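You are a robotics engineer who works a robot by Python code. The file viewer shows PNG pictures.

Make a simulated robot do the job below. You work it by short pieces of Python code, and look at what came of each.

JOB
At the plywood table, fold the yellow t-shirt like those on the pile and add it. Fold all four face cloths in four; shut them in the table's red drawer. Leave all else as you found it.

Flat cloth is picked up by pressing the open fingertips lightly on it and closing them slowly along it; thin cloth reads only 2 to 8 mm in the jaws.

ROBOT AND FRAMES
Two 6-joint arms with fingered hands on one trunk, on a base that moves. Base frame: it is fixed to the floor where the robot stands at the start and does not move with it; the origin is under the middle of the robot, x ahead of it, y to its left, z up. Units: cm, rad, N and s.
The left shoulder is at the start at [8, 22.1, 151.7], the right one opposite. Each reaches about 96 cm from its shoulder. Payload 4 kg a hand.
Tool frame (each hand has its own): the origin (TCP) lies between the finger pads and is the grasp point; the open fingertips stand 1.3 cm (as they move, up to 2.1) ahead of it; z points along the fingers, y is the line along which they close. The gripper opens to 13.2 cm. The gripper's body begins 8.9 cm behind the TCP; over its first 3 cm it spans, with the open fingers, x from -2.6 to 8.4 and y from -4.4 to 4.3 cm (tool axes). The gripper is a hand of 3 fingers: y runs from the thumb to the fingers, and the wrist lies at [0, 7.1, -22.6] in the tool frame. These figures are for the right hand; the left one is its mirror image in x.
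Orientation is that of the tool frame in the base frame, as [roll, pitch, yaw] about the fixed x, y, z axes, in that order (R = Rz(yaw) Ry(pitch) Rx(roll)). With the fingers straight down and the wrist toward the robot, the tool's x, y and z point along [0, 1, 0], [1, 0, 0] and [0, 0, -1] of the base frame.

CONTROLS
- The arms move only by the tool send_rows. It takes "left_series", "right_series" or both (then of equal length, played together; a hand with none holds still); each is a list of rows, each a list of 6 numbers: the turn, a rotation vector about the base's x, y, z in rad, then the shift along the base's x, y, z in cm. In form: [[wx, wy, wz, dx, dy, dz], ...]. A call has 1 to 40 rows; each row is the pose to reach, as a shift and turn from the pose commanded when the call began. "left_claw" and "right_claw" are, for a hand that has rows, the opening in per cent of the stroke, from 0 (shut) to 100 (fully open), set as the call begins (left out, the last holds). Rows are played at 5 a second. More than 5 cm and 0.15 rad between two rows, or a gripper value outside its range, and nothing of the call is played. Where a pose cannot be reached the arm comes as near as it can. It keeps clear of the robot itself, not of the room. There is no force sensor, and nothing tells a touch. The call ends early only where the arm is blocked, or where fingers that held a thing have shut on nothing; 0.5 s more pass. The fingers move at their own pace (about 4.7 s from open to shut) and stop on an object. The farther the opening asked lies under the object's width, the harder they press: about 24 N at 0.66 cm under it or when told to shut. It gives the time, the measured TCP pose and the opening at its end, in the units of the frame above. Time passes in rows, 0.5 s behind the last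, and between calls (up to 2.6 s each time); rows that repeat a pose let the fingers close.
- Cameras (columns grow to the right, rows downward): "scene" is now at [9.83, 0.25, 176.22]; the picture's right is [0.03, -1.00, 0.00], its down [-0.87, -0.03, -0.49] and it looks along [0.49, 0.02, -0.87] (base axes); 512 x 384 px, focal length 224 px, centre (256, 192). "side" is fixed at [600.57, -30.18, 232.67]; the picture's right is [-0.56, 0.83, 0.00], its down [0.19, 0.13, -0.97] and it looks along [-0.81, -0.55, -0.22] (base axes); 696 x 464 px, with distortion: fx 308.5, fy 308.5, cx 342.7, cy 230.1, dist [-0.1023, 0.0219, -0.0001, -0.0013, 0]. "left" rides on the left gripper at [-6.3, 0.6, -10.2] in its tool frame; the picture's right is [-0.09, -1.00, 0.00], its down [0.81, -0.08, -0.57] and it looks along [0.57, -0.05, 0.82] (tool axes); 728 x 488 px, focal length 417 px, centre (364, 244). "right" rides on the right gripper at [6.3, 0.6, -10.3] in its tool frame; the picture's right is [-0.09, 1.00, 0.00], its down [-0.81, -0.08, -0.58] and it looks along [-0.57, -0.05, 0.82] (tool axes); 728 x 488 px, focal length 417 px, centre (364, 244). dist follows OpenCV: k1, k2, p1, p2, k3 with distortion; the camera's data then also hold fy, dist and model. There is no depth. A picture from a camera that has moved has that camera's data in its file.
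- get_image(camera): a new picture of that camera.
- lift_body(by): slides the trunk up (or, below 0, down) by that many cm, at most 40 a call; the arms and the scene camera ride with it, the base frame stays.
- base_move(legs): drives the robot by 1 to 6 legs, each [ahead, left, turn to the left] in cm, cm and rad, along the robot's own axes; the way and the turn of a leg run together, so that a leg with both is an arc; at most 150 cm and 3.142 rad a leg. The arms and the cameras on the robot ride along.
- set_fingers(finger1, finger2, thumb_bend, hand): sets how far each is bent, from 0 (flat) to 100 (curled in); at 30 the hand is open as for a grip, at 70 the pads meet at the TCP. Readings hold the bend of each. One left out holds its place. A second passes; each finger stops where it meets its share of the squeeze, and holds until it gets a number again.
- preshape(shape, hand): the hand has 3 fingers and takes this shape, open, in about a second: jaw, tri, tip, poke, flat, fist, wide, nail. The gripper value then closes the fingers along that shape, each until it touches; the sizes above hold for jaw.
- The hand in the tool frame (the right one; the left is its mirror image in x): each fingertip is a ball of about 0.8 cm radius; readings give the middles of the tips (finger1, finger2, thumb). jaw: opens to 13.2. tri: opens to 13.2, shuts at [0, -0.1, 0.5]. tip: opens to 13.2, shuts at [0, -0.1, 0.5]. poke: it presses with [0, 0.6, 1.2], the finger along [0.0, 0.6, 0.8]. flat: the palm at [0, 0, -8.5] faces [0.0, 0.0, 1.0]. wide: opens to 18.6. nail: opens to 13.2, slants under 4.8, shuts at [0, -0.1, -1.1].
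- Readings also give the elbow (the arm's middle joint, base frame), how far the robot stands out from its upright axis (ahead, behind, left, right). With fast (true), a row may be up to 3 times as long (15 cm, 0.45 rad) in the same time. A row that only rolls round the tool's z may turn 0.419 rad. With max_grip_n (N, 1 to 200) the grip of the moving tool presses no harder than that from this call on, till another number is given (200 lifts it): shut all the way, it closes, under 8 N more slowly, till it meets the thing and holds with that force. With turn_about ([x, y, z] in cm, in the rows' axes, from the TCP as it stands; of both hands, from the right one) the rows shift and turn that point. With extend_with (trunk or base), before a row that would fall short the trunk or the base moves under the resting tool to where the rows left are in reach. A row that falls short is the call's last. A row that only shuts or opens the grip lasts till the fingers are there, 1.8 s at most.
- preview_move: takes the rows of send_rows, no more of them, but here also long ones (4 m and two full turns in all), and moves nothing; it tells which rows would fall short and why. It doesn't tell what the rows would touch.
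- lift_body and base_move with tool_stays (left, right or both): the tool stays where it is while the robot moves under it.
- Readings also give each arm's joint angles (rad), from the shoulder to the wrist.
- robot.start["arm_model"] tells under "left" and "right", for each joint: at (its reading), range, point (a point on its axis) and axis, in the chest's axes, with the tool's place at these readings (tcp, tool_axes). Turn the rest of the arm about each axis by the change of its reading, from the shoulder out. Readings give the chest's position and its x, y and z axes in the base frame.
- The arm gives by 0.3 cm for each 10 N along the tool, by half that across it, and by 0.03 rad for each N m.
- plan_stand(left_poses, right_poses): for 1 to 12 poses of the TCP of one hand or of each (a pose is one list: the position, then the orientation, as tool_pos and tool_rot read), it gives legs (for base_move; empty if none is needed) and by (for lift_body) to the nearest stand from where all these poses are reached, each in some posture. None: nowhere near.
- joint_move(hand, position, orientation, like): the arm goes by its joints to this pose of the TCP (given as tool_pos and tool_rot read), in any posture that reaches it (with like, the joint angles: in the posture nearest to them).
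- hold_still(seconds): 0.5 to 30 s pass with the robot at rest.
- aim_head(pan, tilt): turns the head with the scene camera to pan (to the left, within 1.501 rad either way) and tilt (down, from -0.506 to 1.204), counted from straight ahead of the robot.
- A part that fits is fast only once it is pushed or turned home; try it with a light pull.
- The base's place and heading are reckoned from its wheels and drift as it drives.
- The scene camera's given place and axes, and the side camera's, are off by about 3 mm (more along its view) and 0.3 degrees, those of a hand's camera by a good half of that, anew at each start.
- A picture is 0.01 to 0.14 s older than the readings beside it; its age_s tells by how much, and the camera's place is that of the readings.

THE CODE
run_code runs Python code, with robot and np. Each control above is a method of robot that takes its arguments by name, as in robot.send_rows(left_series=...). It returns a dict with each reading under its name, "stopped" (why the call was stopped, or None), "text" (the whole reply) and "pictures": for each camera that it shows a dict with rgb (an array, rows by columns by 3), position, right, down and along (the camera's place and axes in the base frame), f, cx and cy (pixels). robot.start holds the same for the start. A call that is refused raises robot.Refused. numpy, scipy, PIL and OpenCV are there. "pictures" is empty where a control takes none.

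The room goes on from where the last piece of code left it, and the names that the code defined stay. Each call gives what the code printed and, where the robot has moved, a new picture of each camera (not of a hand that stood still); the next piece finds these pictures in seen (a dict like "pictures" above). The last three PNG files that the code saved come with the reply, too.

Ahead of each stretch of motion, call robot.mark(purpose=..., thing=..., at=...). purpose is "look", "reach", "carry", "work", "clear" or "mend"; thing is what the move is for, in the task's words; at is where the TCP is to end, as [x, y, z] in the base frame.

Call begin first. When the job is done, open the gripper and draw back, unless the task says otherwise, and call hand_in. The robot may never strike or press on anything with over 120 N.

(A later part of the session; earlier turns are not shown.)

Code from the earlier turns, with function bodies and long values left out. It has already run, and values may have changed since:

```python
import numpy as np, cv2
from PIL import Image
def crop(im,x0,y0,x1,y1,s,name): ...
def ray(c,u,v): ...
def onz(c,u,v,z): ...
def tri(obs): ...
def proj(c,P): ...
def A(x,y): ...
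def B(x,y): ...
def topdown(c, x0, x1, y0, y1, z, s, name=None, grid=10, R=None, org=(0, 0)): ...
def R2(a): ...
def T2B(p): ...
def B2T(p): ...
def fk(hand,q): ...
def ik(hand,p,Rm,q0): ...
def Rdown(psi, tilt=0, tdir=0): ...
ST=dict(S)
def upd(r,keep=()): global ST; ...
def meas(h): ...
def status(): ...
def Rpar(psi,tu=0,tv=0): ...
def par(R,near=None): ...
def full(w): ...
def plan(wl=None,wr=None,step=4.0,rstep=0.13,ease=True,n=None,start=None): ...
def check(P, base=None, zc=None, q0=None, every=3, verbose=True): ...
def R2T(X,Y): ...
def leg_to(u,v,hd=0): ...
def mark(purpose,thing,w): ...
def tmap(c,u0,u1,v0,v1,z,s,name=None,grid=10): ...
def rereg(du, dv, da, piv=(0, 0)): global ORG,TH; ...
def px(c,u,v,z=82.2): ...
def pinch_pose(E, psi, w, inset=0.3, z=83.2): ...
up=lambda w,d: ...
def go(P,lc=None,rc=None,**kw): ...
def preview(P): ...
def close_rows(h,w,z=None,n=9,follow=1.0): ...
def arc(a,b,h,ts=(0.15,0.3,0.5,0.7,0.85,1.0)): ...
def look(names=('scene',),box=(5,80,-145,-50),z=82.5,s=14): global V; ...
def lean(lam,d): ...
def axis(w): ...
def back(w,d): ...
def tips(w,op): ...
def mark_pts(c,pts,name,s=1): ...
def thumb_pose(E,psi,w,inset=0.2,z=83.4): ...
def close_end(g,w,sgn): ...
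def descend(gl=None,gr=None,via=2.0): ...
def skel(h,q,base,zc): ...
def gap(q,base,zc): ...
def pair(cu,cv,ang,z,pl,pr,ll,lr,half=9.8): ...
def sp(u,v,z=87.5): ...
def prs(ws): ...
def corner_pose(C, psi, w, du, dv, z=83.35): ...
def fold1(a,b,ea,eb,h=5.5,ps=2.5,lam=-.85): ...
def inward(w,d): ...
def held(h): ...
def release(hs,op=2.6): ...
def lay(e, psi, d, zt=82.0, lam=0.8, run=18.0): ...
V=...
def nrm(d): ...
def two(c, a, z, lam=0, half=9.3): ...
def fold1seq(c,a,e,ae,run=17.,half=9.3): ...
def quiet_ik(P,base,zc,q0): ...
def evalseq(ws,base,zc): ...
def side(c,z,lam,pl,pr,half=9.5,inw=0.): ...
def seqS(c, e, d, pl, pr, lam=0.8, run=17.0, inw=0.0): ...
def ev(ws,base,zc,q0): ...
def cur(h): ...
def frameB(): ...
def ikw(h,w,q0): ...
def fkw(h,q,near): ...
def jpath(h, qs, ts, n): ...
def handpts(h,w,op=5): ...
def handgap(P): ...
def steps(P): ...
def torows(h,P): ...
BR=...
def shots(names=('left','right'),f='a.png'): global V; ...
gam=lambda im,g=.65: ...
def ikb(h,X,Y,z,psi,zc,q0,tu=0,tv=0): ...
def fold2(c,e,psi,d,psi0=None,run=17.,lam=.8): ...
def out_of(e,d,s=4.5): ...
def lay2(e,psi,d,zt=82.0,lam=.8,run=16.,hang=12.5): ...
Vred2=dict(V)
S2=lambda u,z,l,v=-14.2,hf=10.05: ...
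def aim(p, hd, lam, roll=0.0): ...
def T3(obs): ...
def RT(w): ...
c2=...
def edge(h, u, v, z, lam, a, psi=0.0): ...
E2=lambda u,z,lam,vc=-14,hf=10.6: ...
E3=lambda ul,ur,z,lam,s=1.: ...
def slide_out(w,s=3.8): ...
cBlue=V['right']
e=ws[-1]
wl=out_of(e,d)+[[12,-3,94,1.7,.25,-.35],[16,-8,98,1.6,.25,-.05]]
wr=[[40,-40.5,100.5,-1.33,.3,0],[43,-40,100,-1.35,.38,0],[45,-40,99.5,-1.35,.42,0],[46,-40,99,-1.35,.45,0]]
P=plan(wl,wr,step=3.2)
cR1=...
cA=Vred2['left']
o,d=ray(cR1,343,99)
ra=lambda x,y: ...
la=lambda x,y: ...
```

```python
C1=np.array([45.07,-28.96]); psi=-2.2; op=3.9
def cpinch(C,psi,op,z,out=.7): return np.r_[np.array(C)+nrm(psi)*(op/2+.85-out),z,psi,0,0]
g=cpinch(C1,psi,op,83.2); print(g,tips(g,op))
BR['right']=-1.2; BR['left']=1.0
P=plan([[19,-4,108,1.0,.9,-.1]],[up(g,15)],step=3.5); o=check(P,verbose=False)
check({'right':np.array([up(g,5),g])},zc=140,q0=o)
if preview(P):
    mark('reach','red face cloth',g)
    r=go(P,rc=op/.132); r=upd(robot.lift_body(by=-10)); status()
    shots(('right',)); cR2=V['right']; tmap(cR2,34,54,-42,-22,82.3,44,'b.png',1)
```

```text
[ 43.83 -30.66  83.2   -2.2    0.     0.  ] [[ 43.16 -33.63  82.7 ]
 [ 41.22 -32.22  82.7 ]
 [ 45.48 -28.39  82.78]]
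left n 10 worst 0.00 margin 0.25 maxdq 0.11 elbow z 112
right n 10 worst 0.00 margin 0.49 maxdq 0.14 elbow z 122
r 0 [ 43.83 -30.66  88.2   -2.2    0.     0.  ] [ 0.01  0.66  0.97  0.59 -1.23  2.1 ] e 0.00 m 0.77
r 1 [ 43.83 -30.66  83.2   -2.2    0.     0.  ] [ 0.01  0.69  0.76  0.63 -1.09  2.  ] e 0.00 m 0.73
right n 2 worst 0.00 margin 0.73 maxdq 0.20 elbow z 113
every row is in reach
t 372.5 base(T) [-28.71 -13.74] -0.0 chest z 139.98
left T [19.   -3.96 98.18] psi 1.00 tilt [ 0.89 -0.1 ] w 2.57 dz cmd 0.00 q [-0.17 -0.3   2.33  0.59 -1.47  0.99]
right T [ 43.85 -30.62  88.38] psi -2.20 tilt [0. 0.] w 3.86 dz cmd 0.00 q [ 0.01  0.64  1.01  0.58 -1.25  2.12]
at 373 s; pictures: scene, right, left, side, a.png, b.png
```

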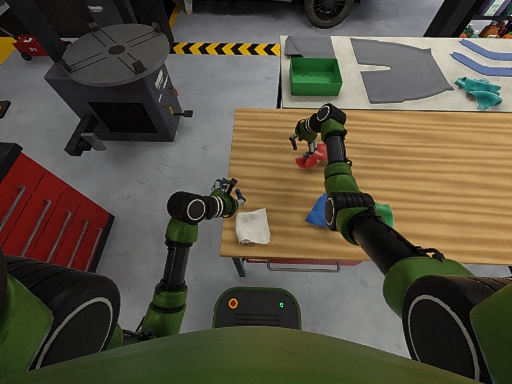

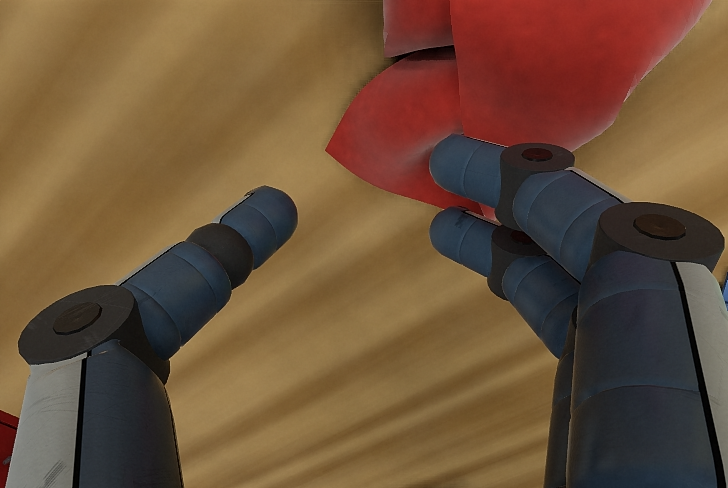

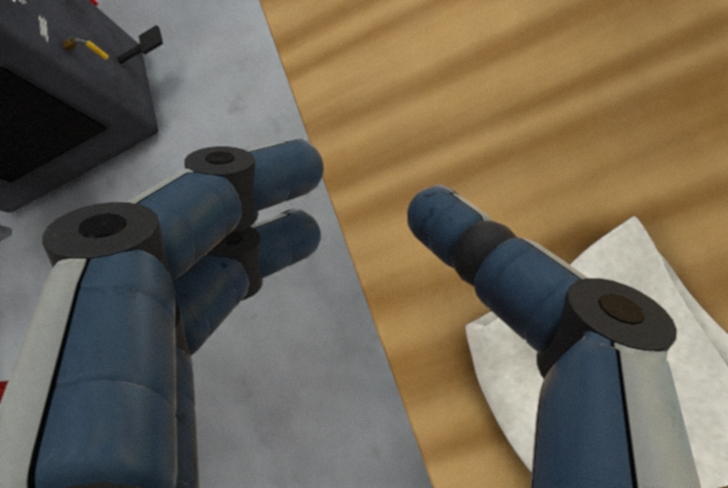

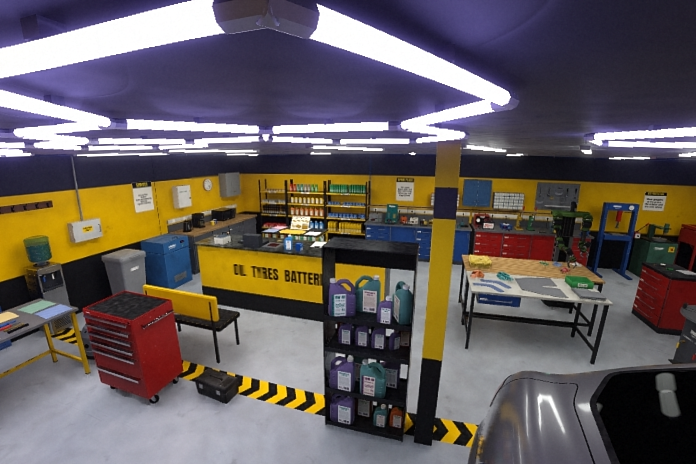

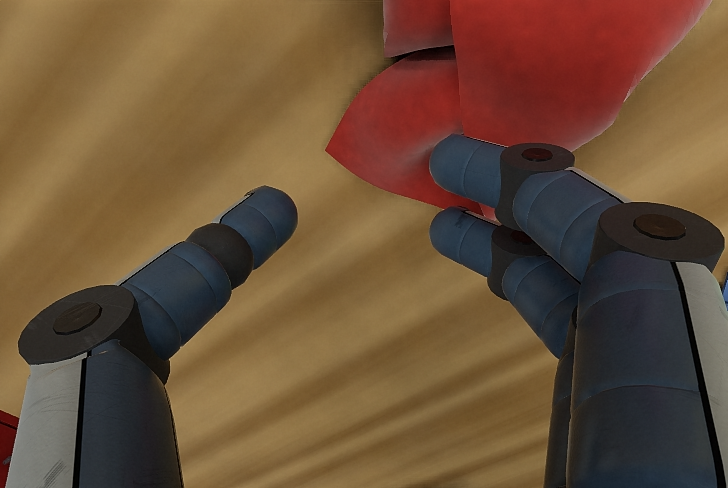

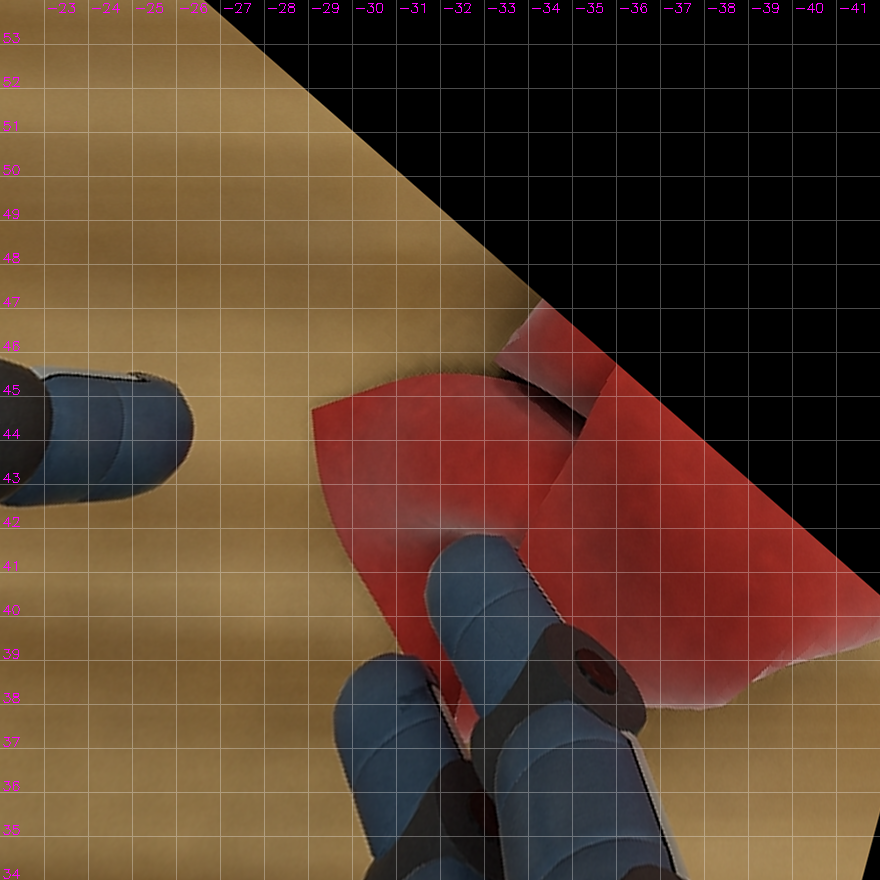

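```python
C1,e_=T3([(cR1,187,194),(cR2,325,151)]); print(C1,e_)
g=cpinch(C1[:2],-2.15,3.75,83.15,out=.75); print(tips(g,3.75))
o_=np.r_[-nrm(-2.15),0,0,0,0]
P={'right':np.array([up(g,3.2)+o_*.6,up(g,1.4)+o_*.5,up(g,.5)+o_*.1,g])}
if preview(P):
    r=go(P); status(); shots(('right',),'b.png')
    mark('work','red face cloth',g)
    r=go({'right':np.array([g])},rc=0); print(held('right'),ST['right_fingertips'])
```

```text
[ 44.68 -29.05  82.39] [0.06, 0.06]
[[ 43.11 -33.64  82.65]
 [ 41.1  -32.33  82.65]
 [ 45.09 -28.42  82.73]]
every row is in reach
t 373.8 base(T) [-28.72 -13.74] 0.002 chest z 140.01
left T [18.93 -3.94 98.17] psi 1.00 tilt [ 0.89 -0.1 ] w 2.57 dz cmd -0.01 q [-0.17 -0.3   2.33  0.59 -1.47  0.99]
right T [ 43.58 -30.73  83.46] psi -2.15 tilt [-0. -0.] w 3.89 dz cmd 0.31 q [ 0.02  0.68  0.8   0.64 -1.14  1.96]
[0.33 0.41] [[1.24, 0.76, 0.45], [-1.19, 0.88, 0.44], [0.01, -0.73, 0.36]]
at 376 s; pictures: scene, right, side, b.png
```

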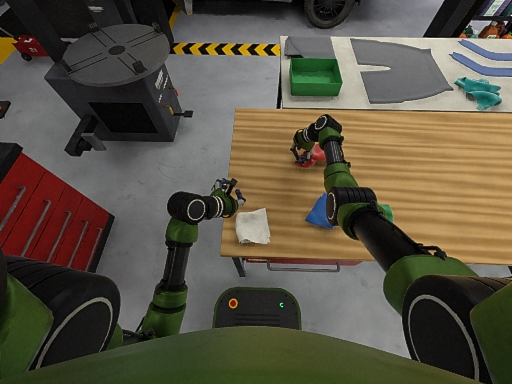

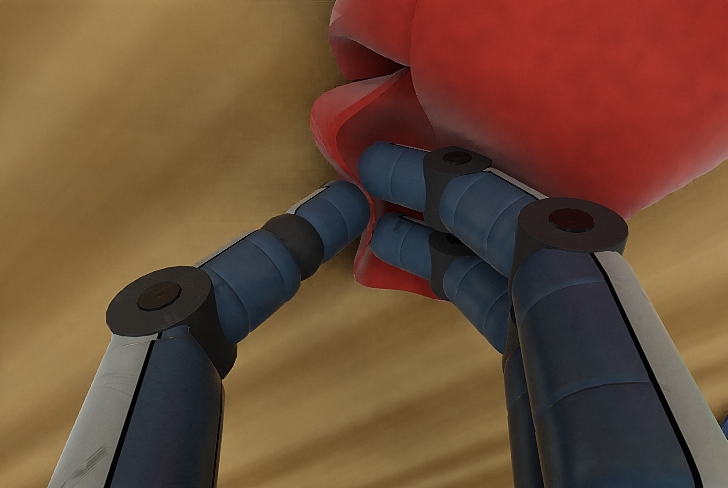

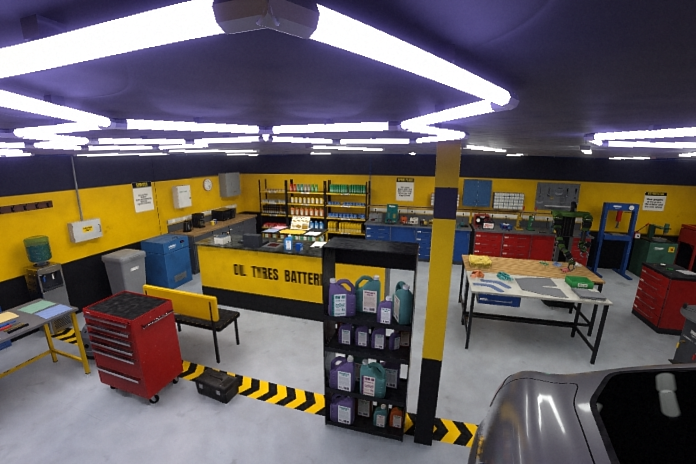

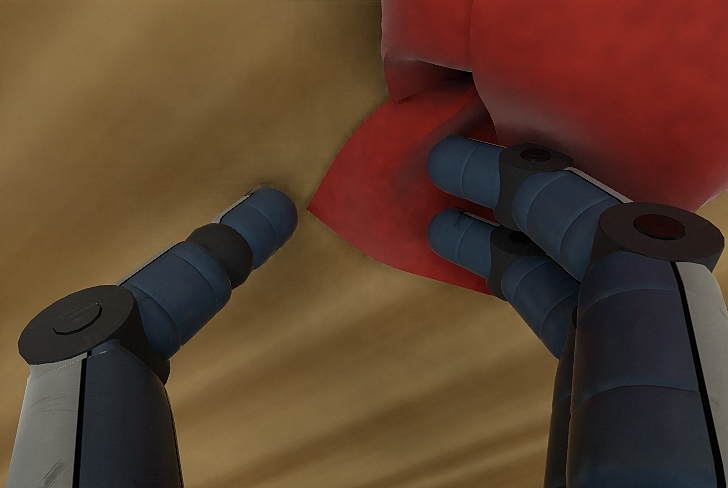

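```python
w=aim([38,-21,122.5],-.5,1.36,0.05)
mark('work','red face cloth',w)
r=upd(robot.lift_body(by=10)); print(held('right'))
wr=[[42.5,-29,103,-1.75,.35,0],[40.5,-25,113,-1.1,.85,-.25],w]
wl=[[19,-5,106,.95,1.1,0],[19,-9,102,.85,1.45,.1],aim([20,-16,98.5],.1,1.75,.6)]
P=plan(wl,wr,step=2.6,rstep=.11); o=check(P,every=4); print(handgap(P).min(),gap(o,(-28.72,-13.74,0),150)[0])
if preview(P):
    r=go(P,lc=2.9/.132); print(held('right')); shots(('left','right')); crop(V['scene']['rgb'],235,95,335,205,10,'c.png'); Image.fromarray(cv2.resize(gam(V['left']['rgb'],.7),None,fx=2,fy=2)).save('a.png')
```

```text
[0.25 0.26]
l 0 [ 19.    -3.94 107.93   1.     0.91  -0.09] [-0.18 -0.31  2.32  0.58 -1.45  0.98] e 0.00 m 0.25
l 4 [ 19.    -4.71 106.45   0.96   1.06  -0.02] [-0.3  -0.39  2.27  0.41 -1.19  0.94] e 0.00 m 0.29
l 8 [ 19.    -6.16 104.54   0.92   1.23   0.04] [-0.46 -0.44  2.17  0.21 -0.88  0.98] e 0.00 m 0.40
l 12 [ 19.    -8.3  102.54   0.87   1.4    0.09] [-0.62 -0.43  2.01 -0.13 -0.62  1.19] e 0.00 m 0.55
l 16 [ 19.18 -11.18 100.65   0.8    1.56   0.13] [-0.78 -0.36  1.82 -0.66 -0.52  1.63] e 0.00 m 0.75
l 20 [ 19.81 -14.96  98.91   0.72   1.71   0.17] [-0.9  -0.24  1.58 -1.15 -0.57  2.02] e 0.00 m 0.91
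l 22 [ 20.   -16.    98.5    0.7    1.74   0.17] [-0.92 -0.2   1.51 -1.24 -0.6   2.09] e 0.00 m 0.91
left n 23 worst 0.00 margin 0.25 maxdq 0.14 elbow z 113
r 0 [ 43.5  -30.68  93.81  -2.12   0.02   0.  ] [ 0.01  0.67  0.81  0.65 -1.15  1.93] e 0.00 m 0.78
r 4 [ 42.73 -29.41 101.3   -1.83   0.28   0.  ] [ 0.01  0.5   1.29  0.69 -1.36  1.72] e 0.00 m 0.65
r 8 [ 41.8  -27.61 107.12  -1.51   0.55  -0.05] [-0.05  0.4   1.57  0.63 -1.48  1.46] e 0.00 m 0.53
r 12 [ 40.81 -25.57 111.66  -1.19   0.79  -0.2 ] [-0.17  0.34  1.76  0.36 -1.56  1.23] e 0.00 m 0.45
r 16 [ 39.64 -23.52 116.57  -0.86   0.99  -0.38] [-0.33  0.34  1.85 -0.02 -1.68  1.02] e 0.00 m 0.33
r 20 [ 38.34 -21.5  121.33  -0.53   1.16  -0.59] [-0.51  0.38  1.83 -0.48 -1.79  0.81] e 0.00 m 0.22
r 22 [ 38.   -21.   122.5   -0.45   1.19  -0.65] [-0.55  0.4   1.81 -0.6  -1.82  0.76] e 0.00 m 0.19
right n 23 worst 0.00 margin 0.19 maxdq 0.14 elbow z 116
21.760382972163743 20.711639676287465
every row is in reach
[-0.03  0.05]
at 384 s; pictures: scene, right, left, side, c.png, a.png
```

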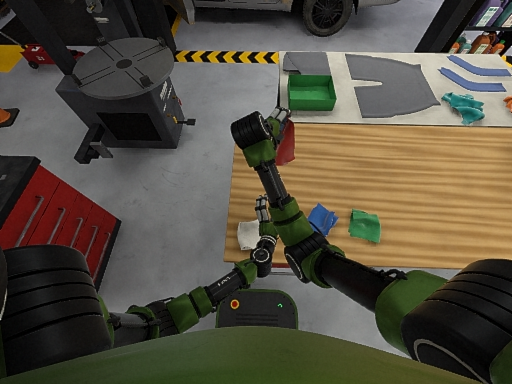

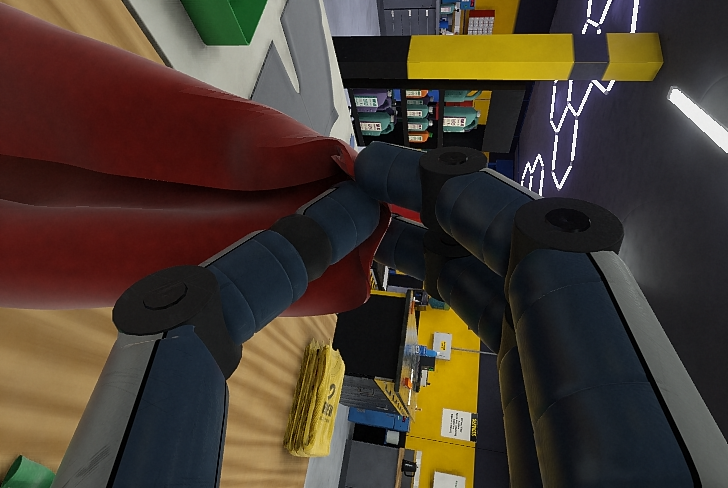

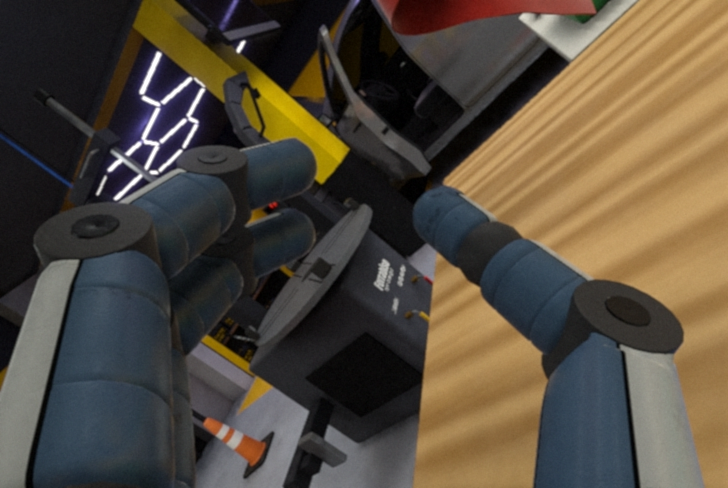

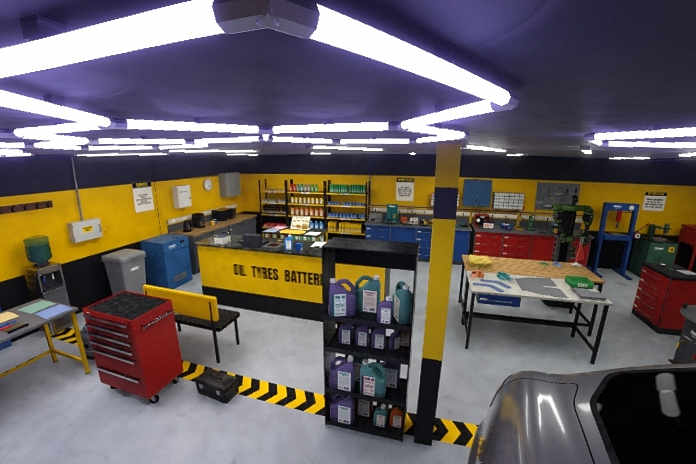

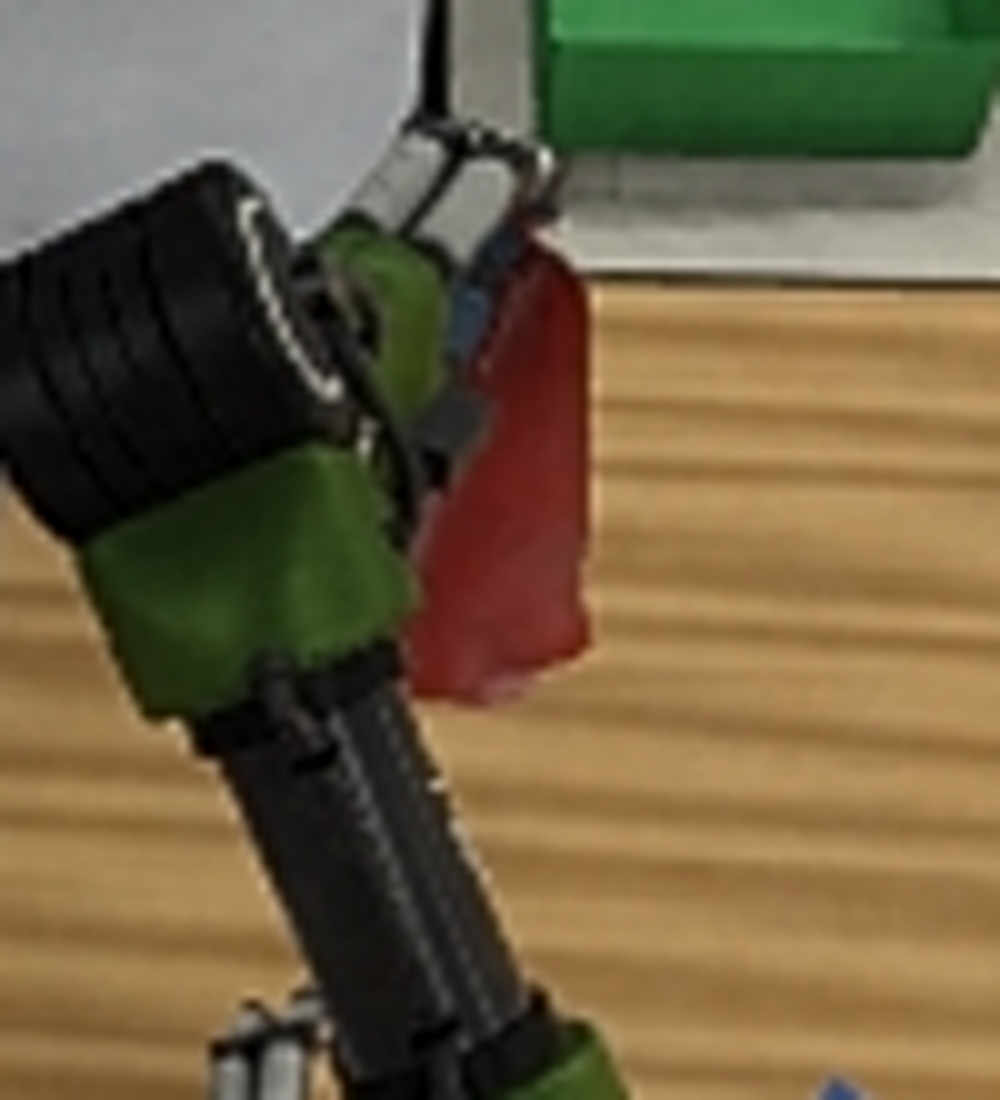

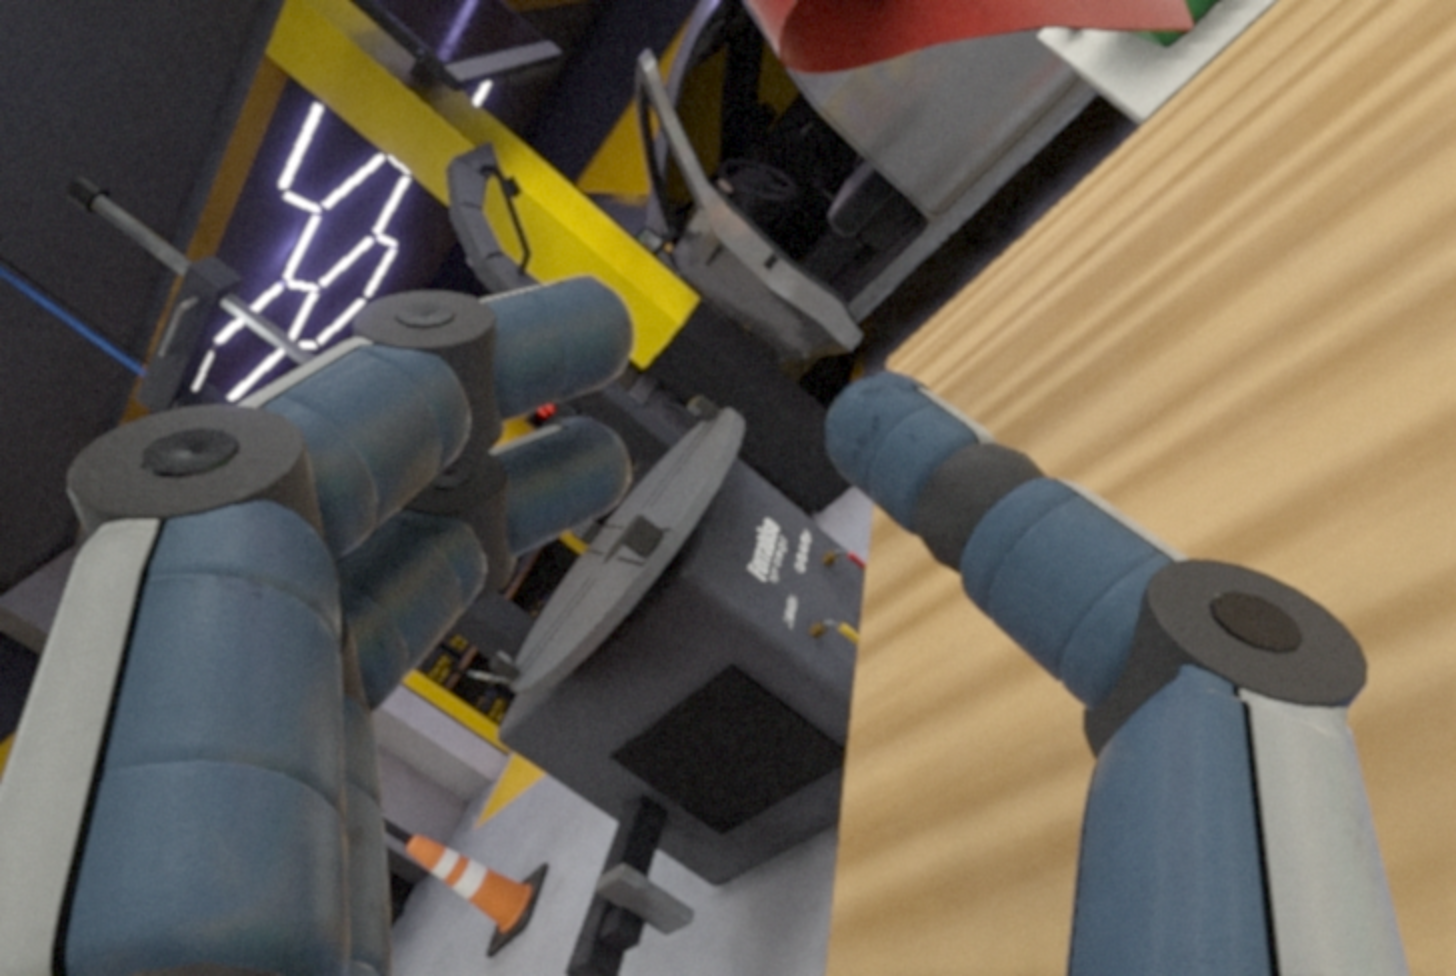

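```python
cL1=V['left']; sc1=V['scene']
P=plan([aim([24,-21,99],-.28,1.95,.6)],None,step=3,rstep=.11)
if preview(P):
    mark('look','red face cloth',P['left'][-1])
    r=go(P); shots(('left',)); cL2=V['left']; Image.fromarray(cv2.resize(gam(V['left']['rgb'],.6),None,fx=2,fy=2)).save('a.png')
    sd=robot.get_image(camera='side')['pictures']['side']; crop(gam(sd['rgb']),560,215,610,275,16,'b.png')
```

```text
left hand would fall short: row 9, 10 (row 9: joint 6 at its end (1 is at the shoulder); short by 0.5 cm and 0.035 rad; another posture of the arm reaches the last pose; with extend_with the robot looks for a place from which the rows are in reach)
at 387 s; pictures: scene, side
```

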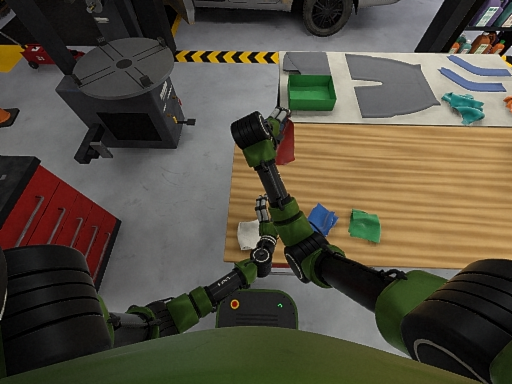

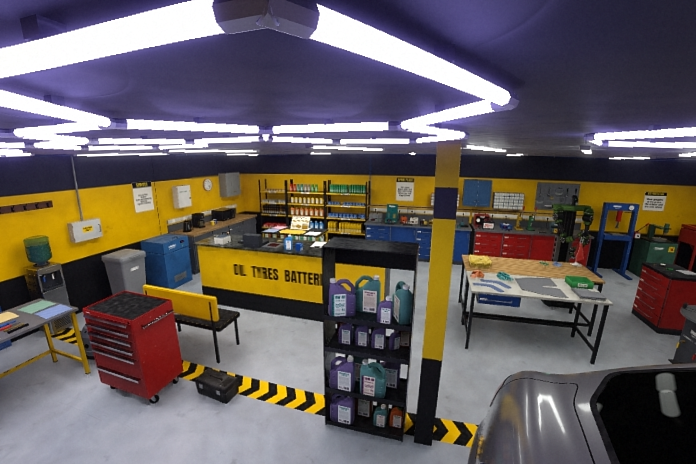

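```python
P=plan([aim([25,-21,98.5],-.28,1.85,.3)],None,step=3,rstep=.11)
if preview(P):
    mark('look','red face cloth',P['left'][-1])
    r=go(P); shots(('left',)); cL2=V['left']; Image.fromarray(cv2.resize(gam(V['left']['rgb'],.6),None,fx=2,fy=2)).save('a.png')
    sd=robot.get_image(camera='side')['pictures']['side']; crop(gam(sd['rgb']),560,215,610,275,16,'b.png')
```

```text
every row is in reach
at 390 s; pictures: scene, left, side, a.png, b.png
```

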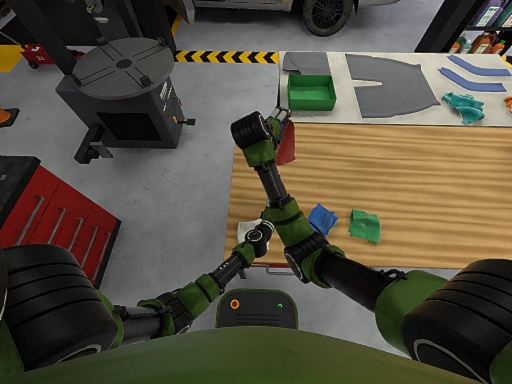

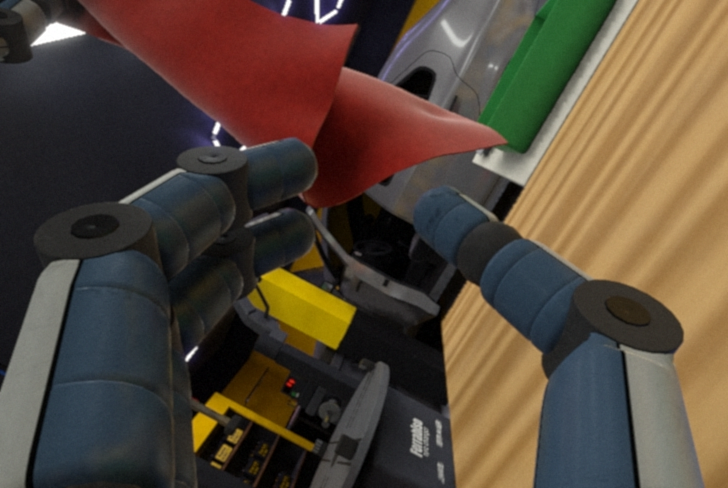

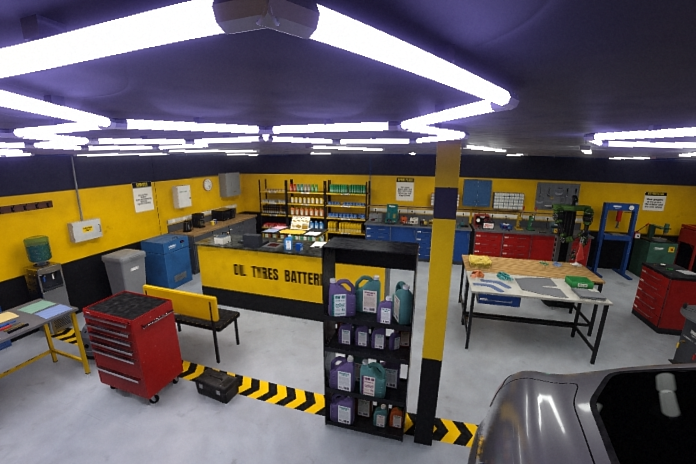

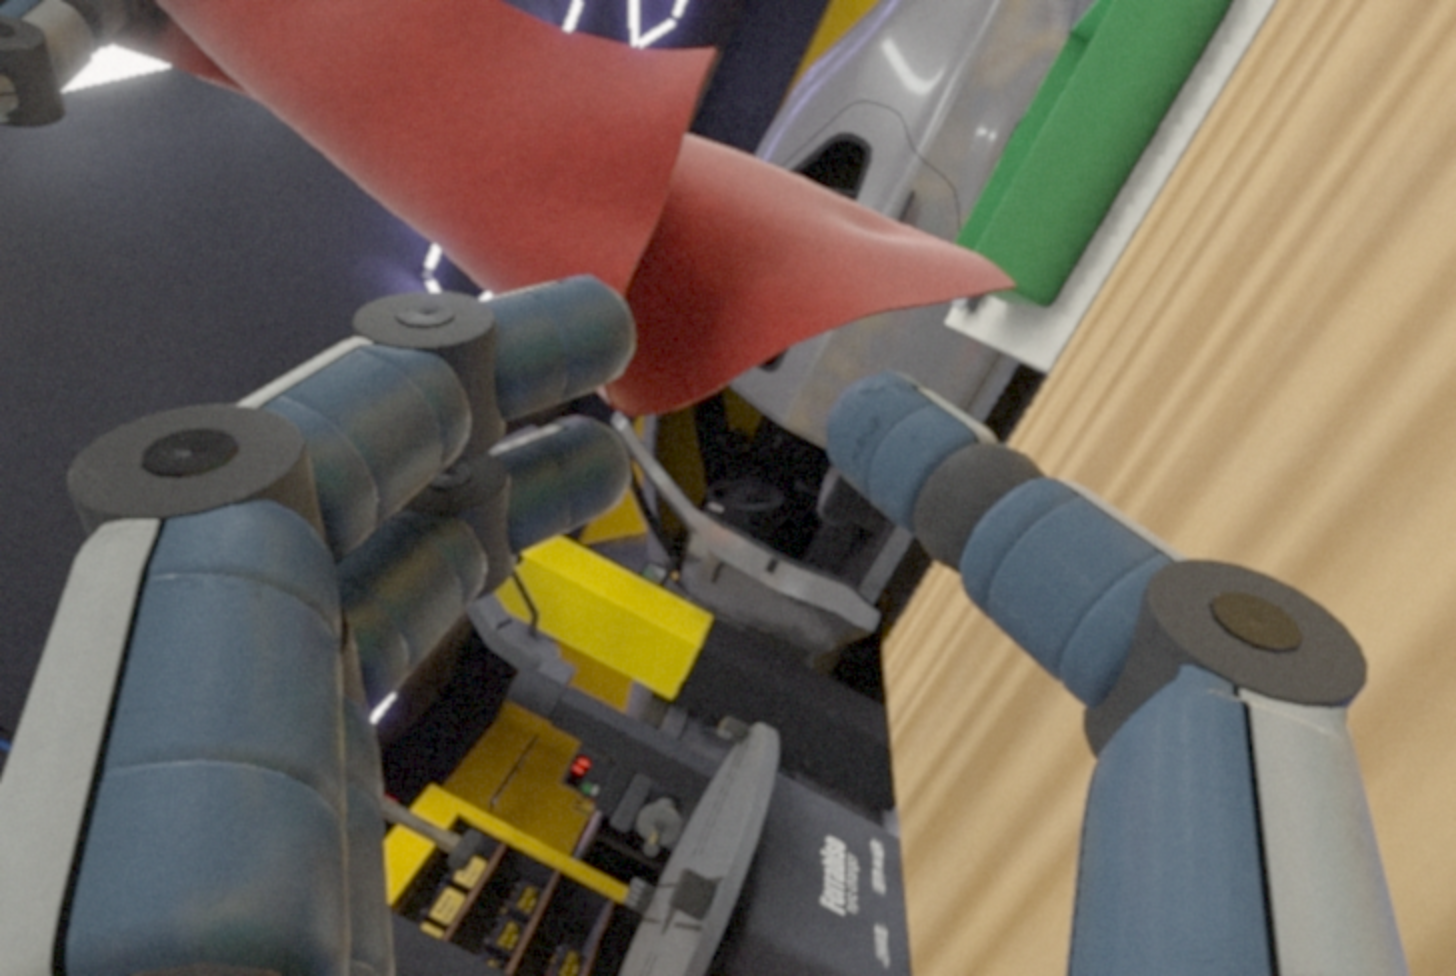

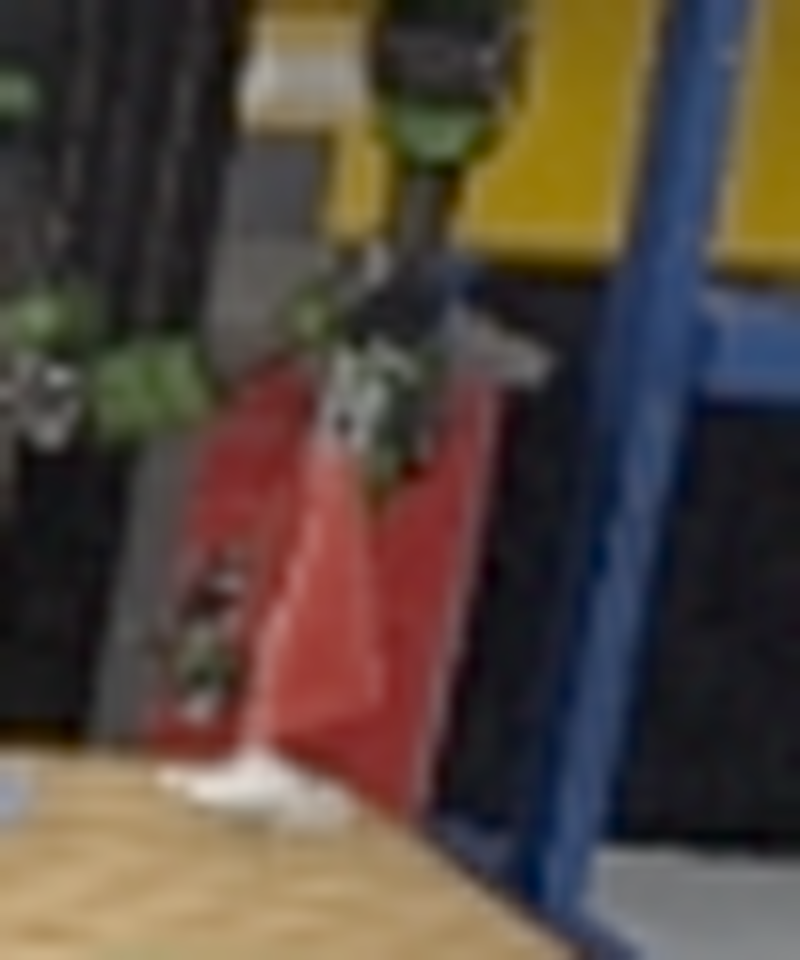

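```python
sc2=V['scene']; crop(gam(sc2['rgb']),268,110,308,175,18,'b.png')
print('B',T3([(cL2,358,23),(sc2,294.2,159.8)]),'C',T3([(cL2,508,144),(cL1,597,13)]))
o,d=ray(cL2,358,23)
for t in (18,20,22,24,26): p=o+d*t; print(B2T(p),'dist %.1f'%np.linalg.norm(B2T(p)-cur('right')[:3]),proj(sc2,p)[0].round(1))
for pl in ((343,66),(316,142),(320,207),(300,20),(250,0)):
    o,d=ray(cL2,*pl); print(pl,[(B2T(o+d*t).round(1).tolist(),proj(sc2,o+d*t)[0].round(0).tolist()) for t in (18,21,24,27)])
```

```text
B (array([ 35.71, -26.97, 103.68]), [0.29, 0.29]) C (array([ 41.9 , -25.82,  93.19]), [0.12, 0.12])
[ 30.58 -26.47 102.4 ] dist 22.1 [293.8 172.5]
[ 32.49 -26.76 102.89] dist 21.2 [294.5 167.8]
[ 34.41 -27.06 103.38] dist 20.4 [295.2 163. ]
[ 36.33 -27.36 103.86] dist 19.8 [295.9 158.4]
[ 38.24 -27.66 104.35] dist 19.3 [296.6 153.8]
(343, 66) [([30.8, -24.9, 102.3], [290.0, 172.0]), ([33.7, -25.0, 103.0], [290.0, 165.0]), ([36.6, -25.2, 103.7], [290.0, 158.0]), ([39.5, -25.4, 104.5], [291.0, 151.0])]
(316, 142) [([30.7, -21.7, 102.1], [281.0, 172.0]), ([33.6, -21.4, 102.7], [281.0, 165.0]), ([36.5, -21.0, 103.4], [280.0, 158.0]), ([39.5, -20.7, 104.1], [279.0, 151.0])]
(320, 207) [([30.6, -19.4, 100.7], [275.0, 174.0]), ([33.4, -18.6, 101.2], [273.0, 168.0]), ([36.3, -17.9, 101.6], [271.0, 161.0]), ([39.2, -17.1, 102.1], [270.0, 155.0])]
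(300, 20) [([30.1, -25.6, 104.3], [292.0, 171.0]), ([32.9, -25.9, 105.4], [293.0, 163.0]), ([35.7, -26.2, 106.4], [294.0, 155.0]), ([38.5, -26.5, 107.5], [295.0, 148.0])]
(250, 0) [([29.4, -25.3, 106.0], [292.0, 170.0]), ([32.0, -25.6, 107.4], [293.0, 162.0]), ([34.7, -25.8, 108.7], [294.0, 154.0]), ([37.4, -26.1, 110.1], [295.0, 146.0])]
at 390 s; pictures: b.png
```

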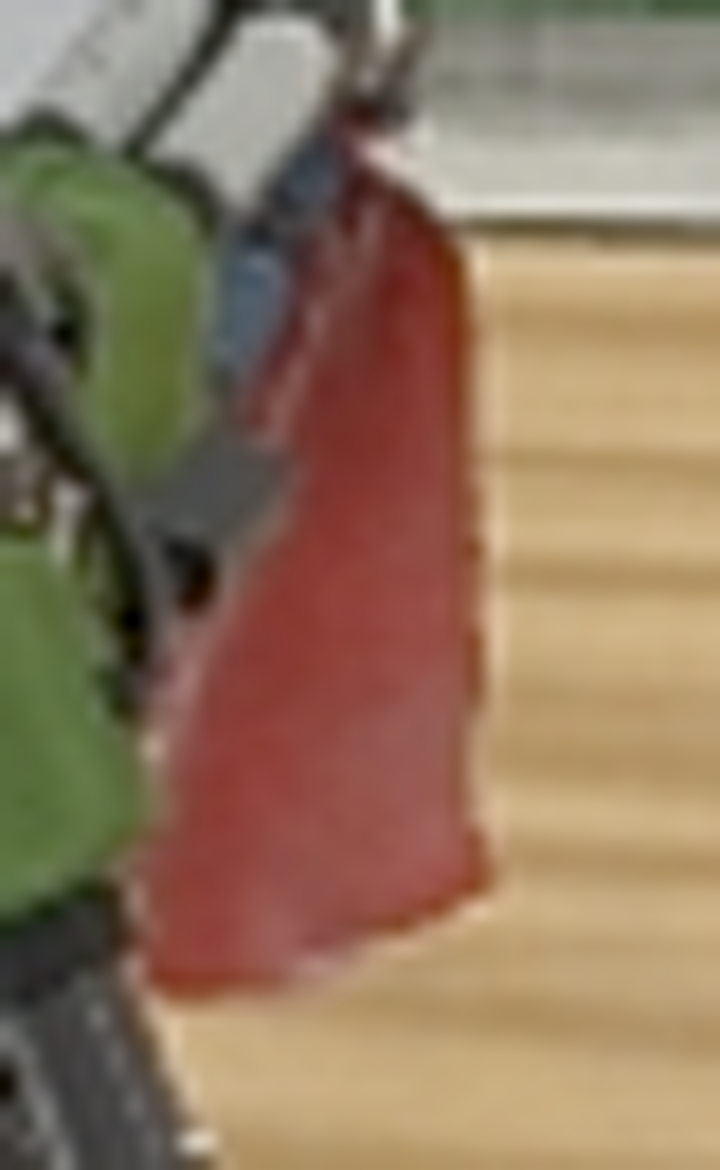

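```python
wr=[[39,-21.5,122.3,-1.2,.95,-.4],[40.5,-22,121.5,-2.0,.55,-.1]]
P=plan([aim([24.5,-20,99],-.15,1.85,.42),aim([24,-19,99.5],0,1.87,.58)],wr,step=2.6,rstep=.1); o=check(P,every=5); print(handgap(P).min())
if preview(P):
    mark('work','red face cloth',wr[-1])
    r=go(P); print(held('right')); robot.hold_still(seconds=.5) if False else None
    shots(('left',)); cL3=V['left']; sc3=V['scene']; Image.fromarray(cv2.resize(gam(V['left']['rgb'],.6),None,fx=2,fy=2)).save('a.png'); crop(gam(sc3['rgb']),245,105,315,185,14,'b.png')
```

```text
l 0 [ 24.98 -20.96  98.52   0.03   1.78  -0.5 ] [-0.73 -0.11  1.38 -1.14 -0.25  1.53] e 0.00 m 1.05
l 5 [ 24.7  -20.39  98.8    0.17   1.81  -0.37] [-0.76 -0.11  1.39 -1.22 -0.3   1.71] e 0.00 m 1.04
l 10 [ 24.41 -19.82  99.09   0.32   1.84  -0.23] [-0.79 -0.11  1.39 -1.33 -0.35  1.9 ] e 0.00 m 1.04
l 15 [ 24.15 -19.3   99.35   0.48   1.86  -0.09] [-0.82 -0.1   1.38 -1.45 -0.4   2.11] e 0.00 m 0.89
l 19 [ 24.   -19.    99.5    0.58   1.87  -0.  ] [-0.83 -0.1   1.36 -1.53 -0.44  2.24] e 0.00 m 0.76
left n 20 worst 0.00 margin 0.76 maxdq 0.04 elbow z 112
r 0 [ 38.03 -21.02 122.5   -0.48   1.19  -0.64] [-0.54  0.4   1.82 -0.57 -1.81  0.78] e 0.00 m 0.20
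r 5 [ 38.56 -21.3  122.42  -0.9    1.06  -0.5 ] [-0.44  0.39  1.91 -0.2  -1.74  1.08] e 0.00 m 0.27
r 10 [ 39.22 -21.59 122.23  -1.34   0.89  -0.35] [-0.33  0.4   1.95  0.13 -1.62  1.45] e 0.00 m 0.38
r 15 [ 39.99 -21.85 121.82  -1.76   0.69  -0.19] [-0.24  0.44  1.91  0.34 -1.5   1.86] e 0.00 m 0.51
r 19 [ 40.5  -22.   121.5   -2.     0.55  -0.1 ] [-0.2   0.48  1.87  0.39 -1.44  2.13] e 0.00 m 0.56
right n 20 worst 0.00 margin 0.20 maxdq 0.09 elbow z 117
18.832361434444522
every row is in reach
[ 0.05 -0.19]
at 394 s; pictures: scene, right, left, side, a.png, b.png
```

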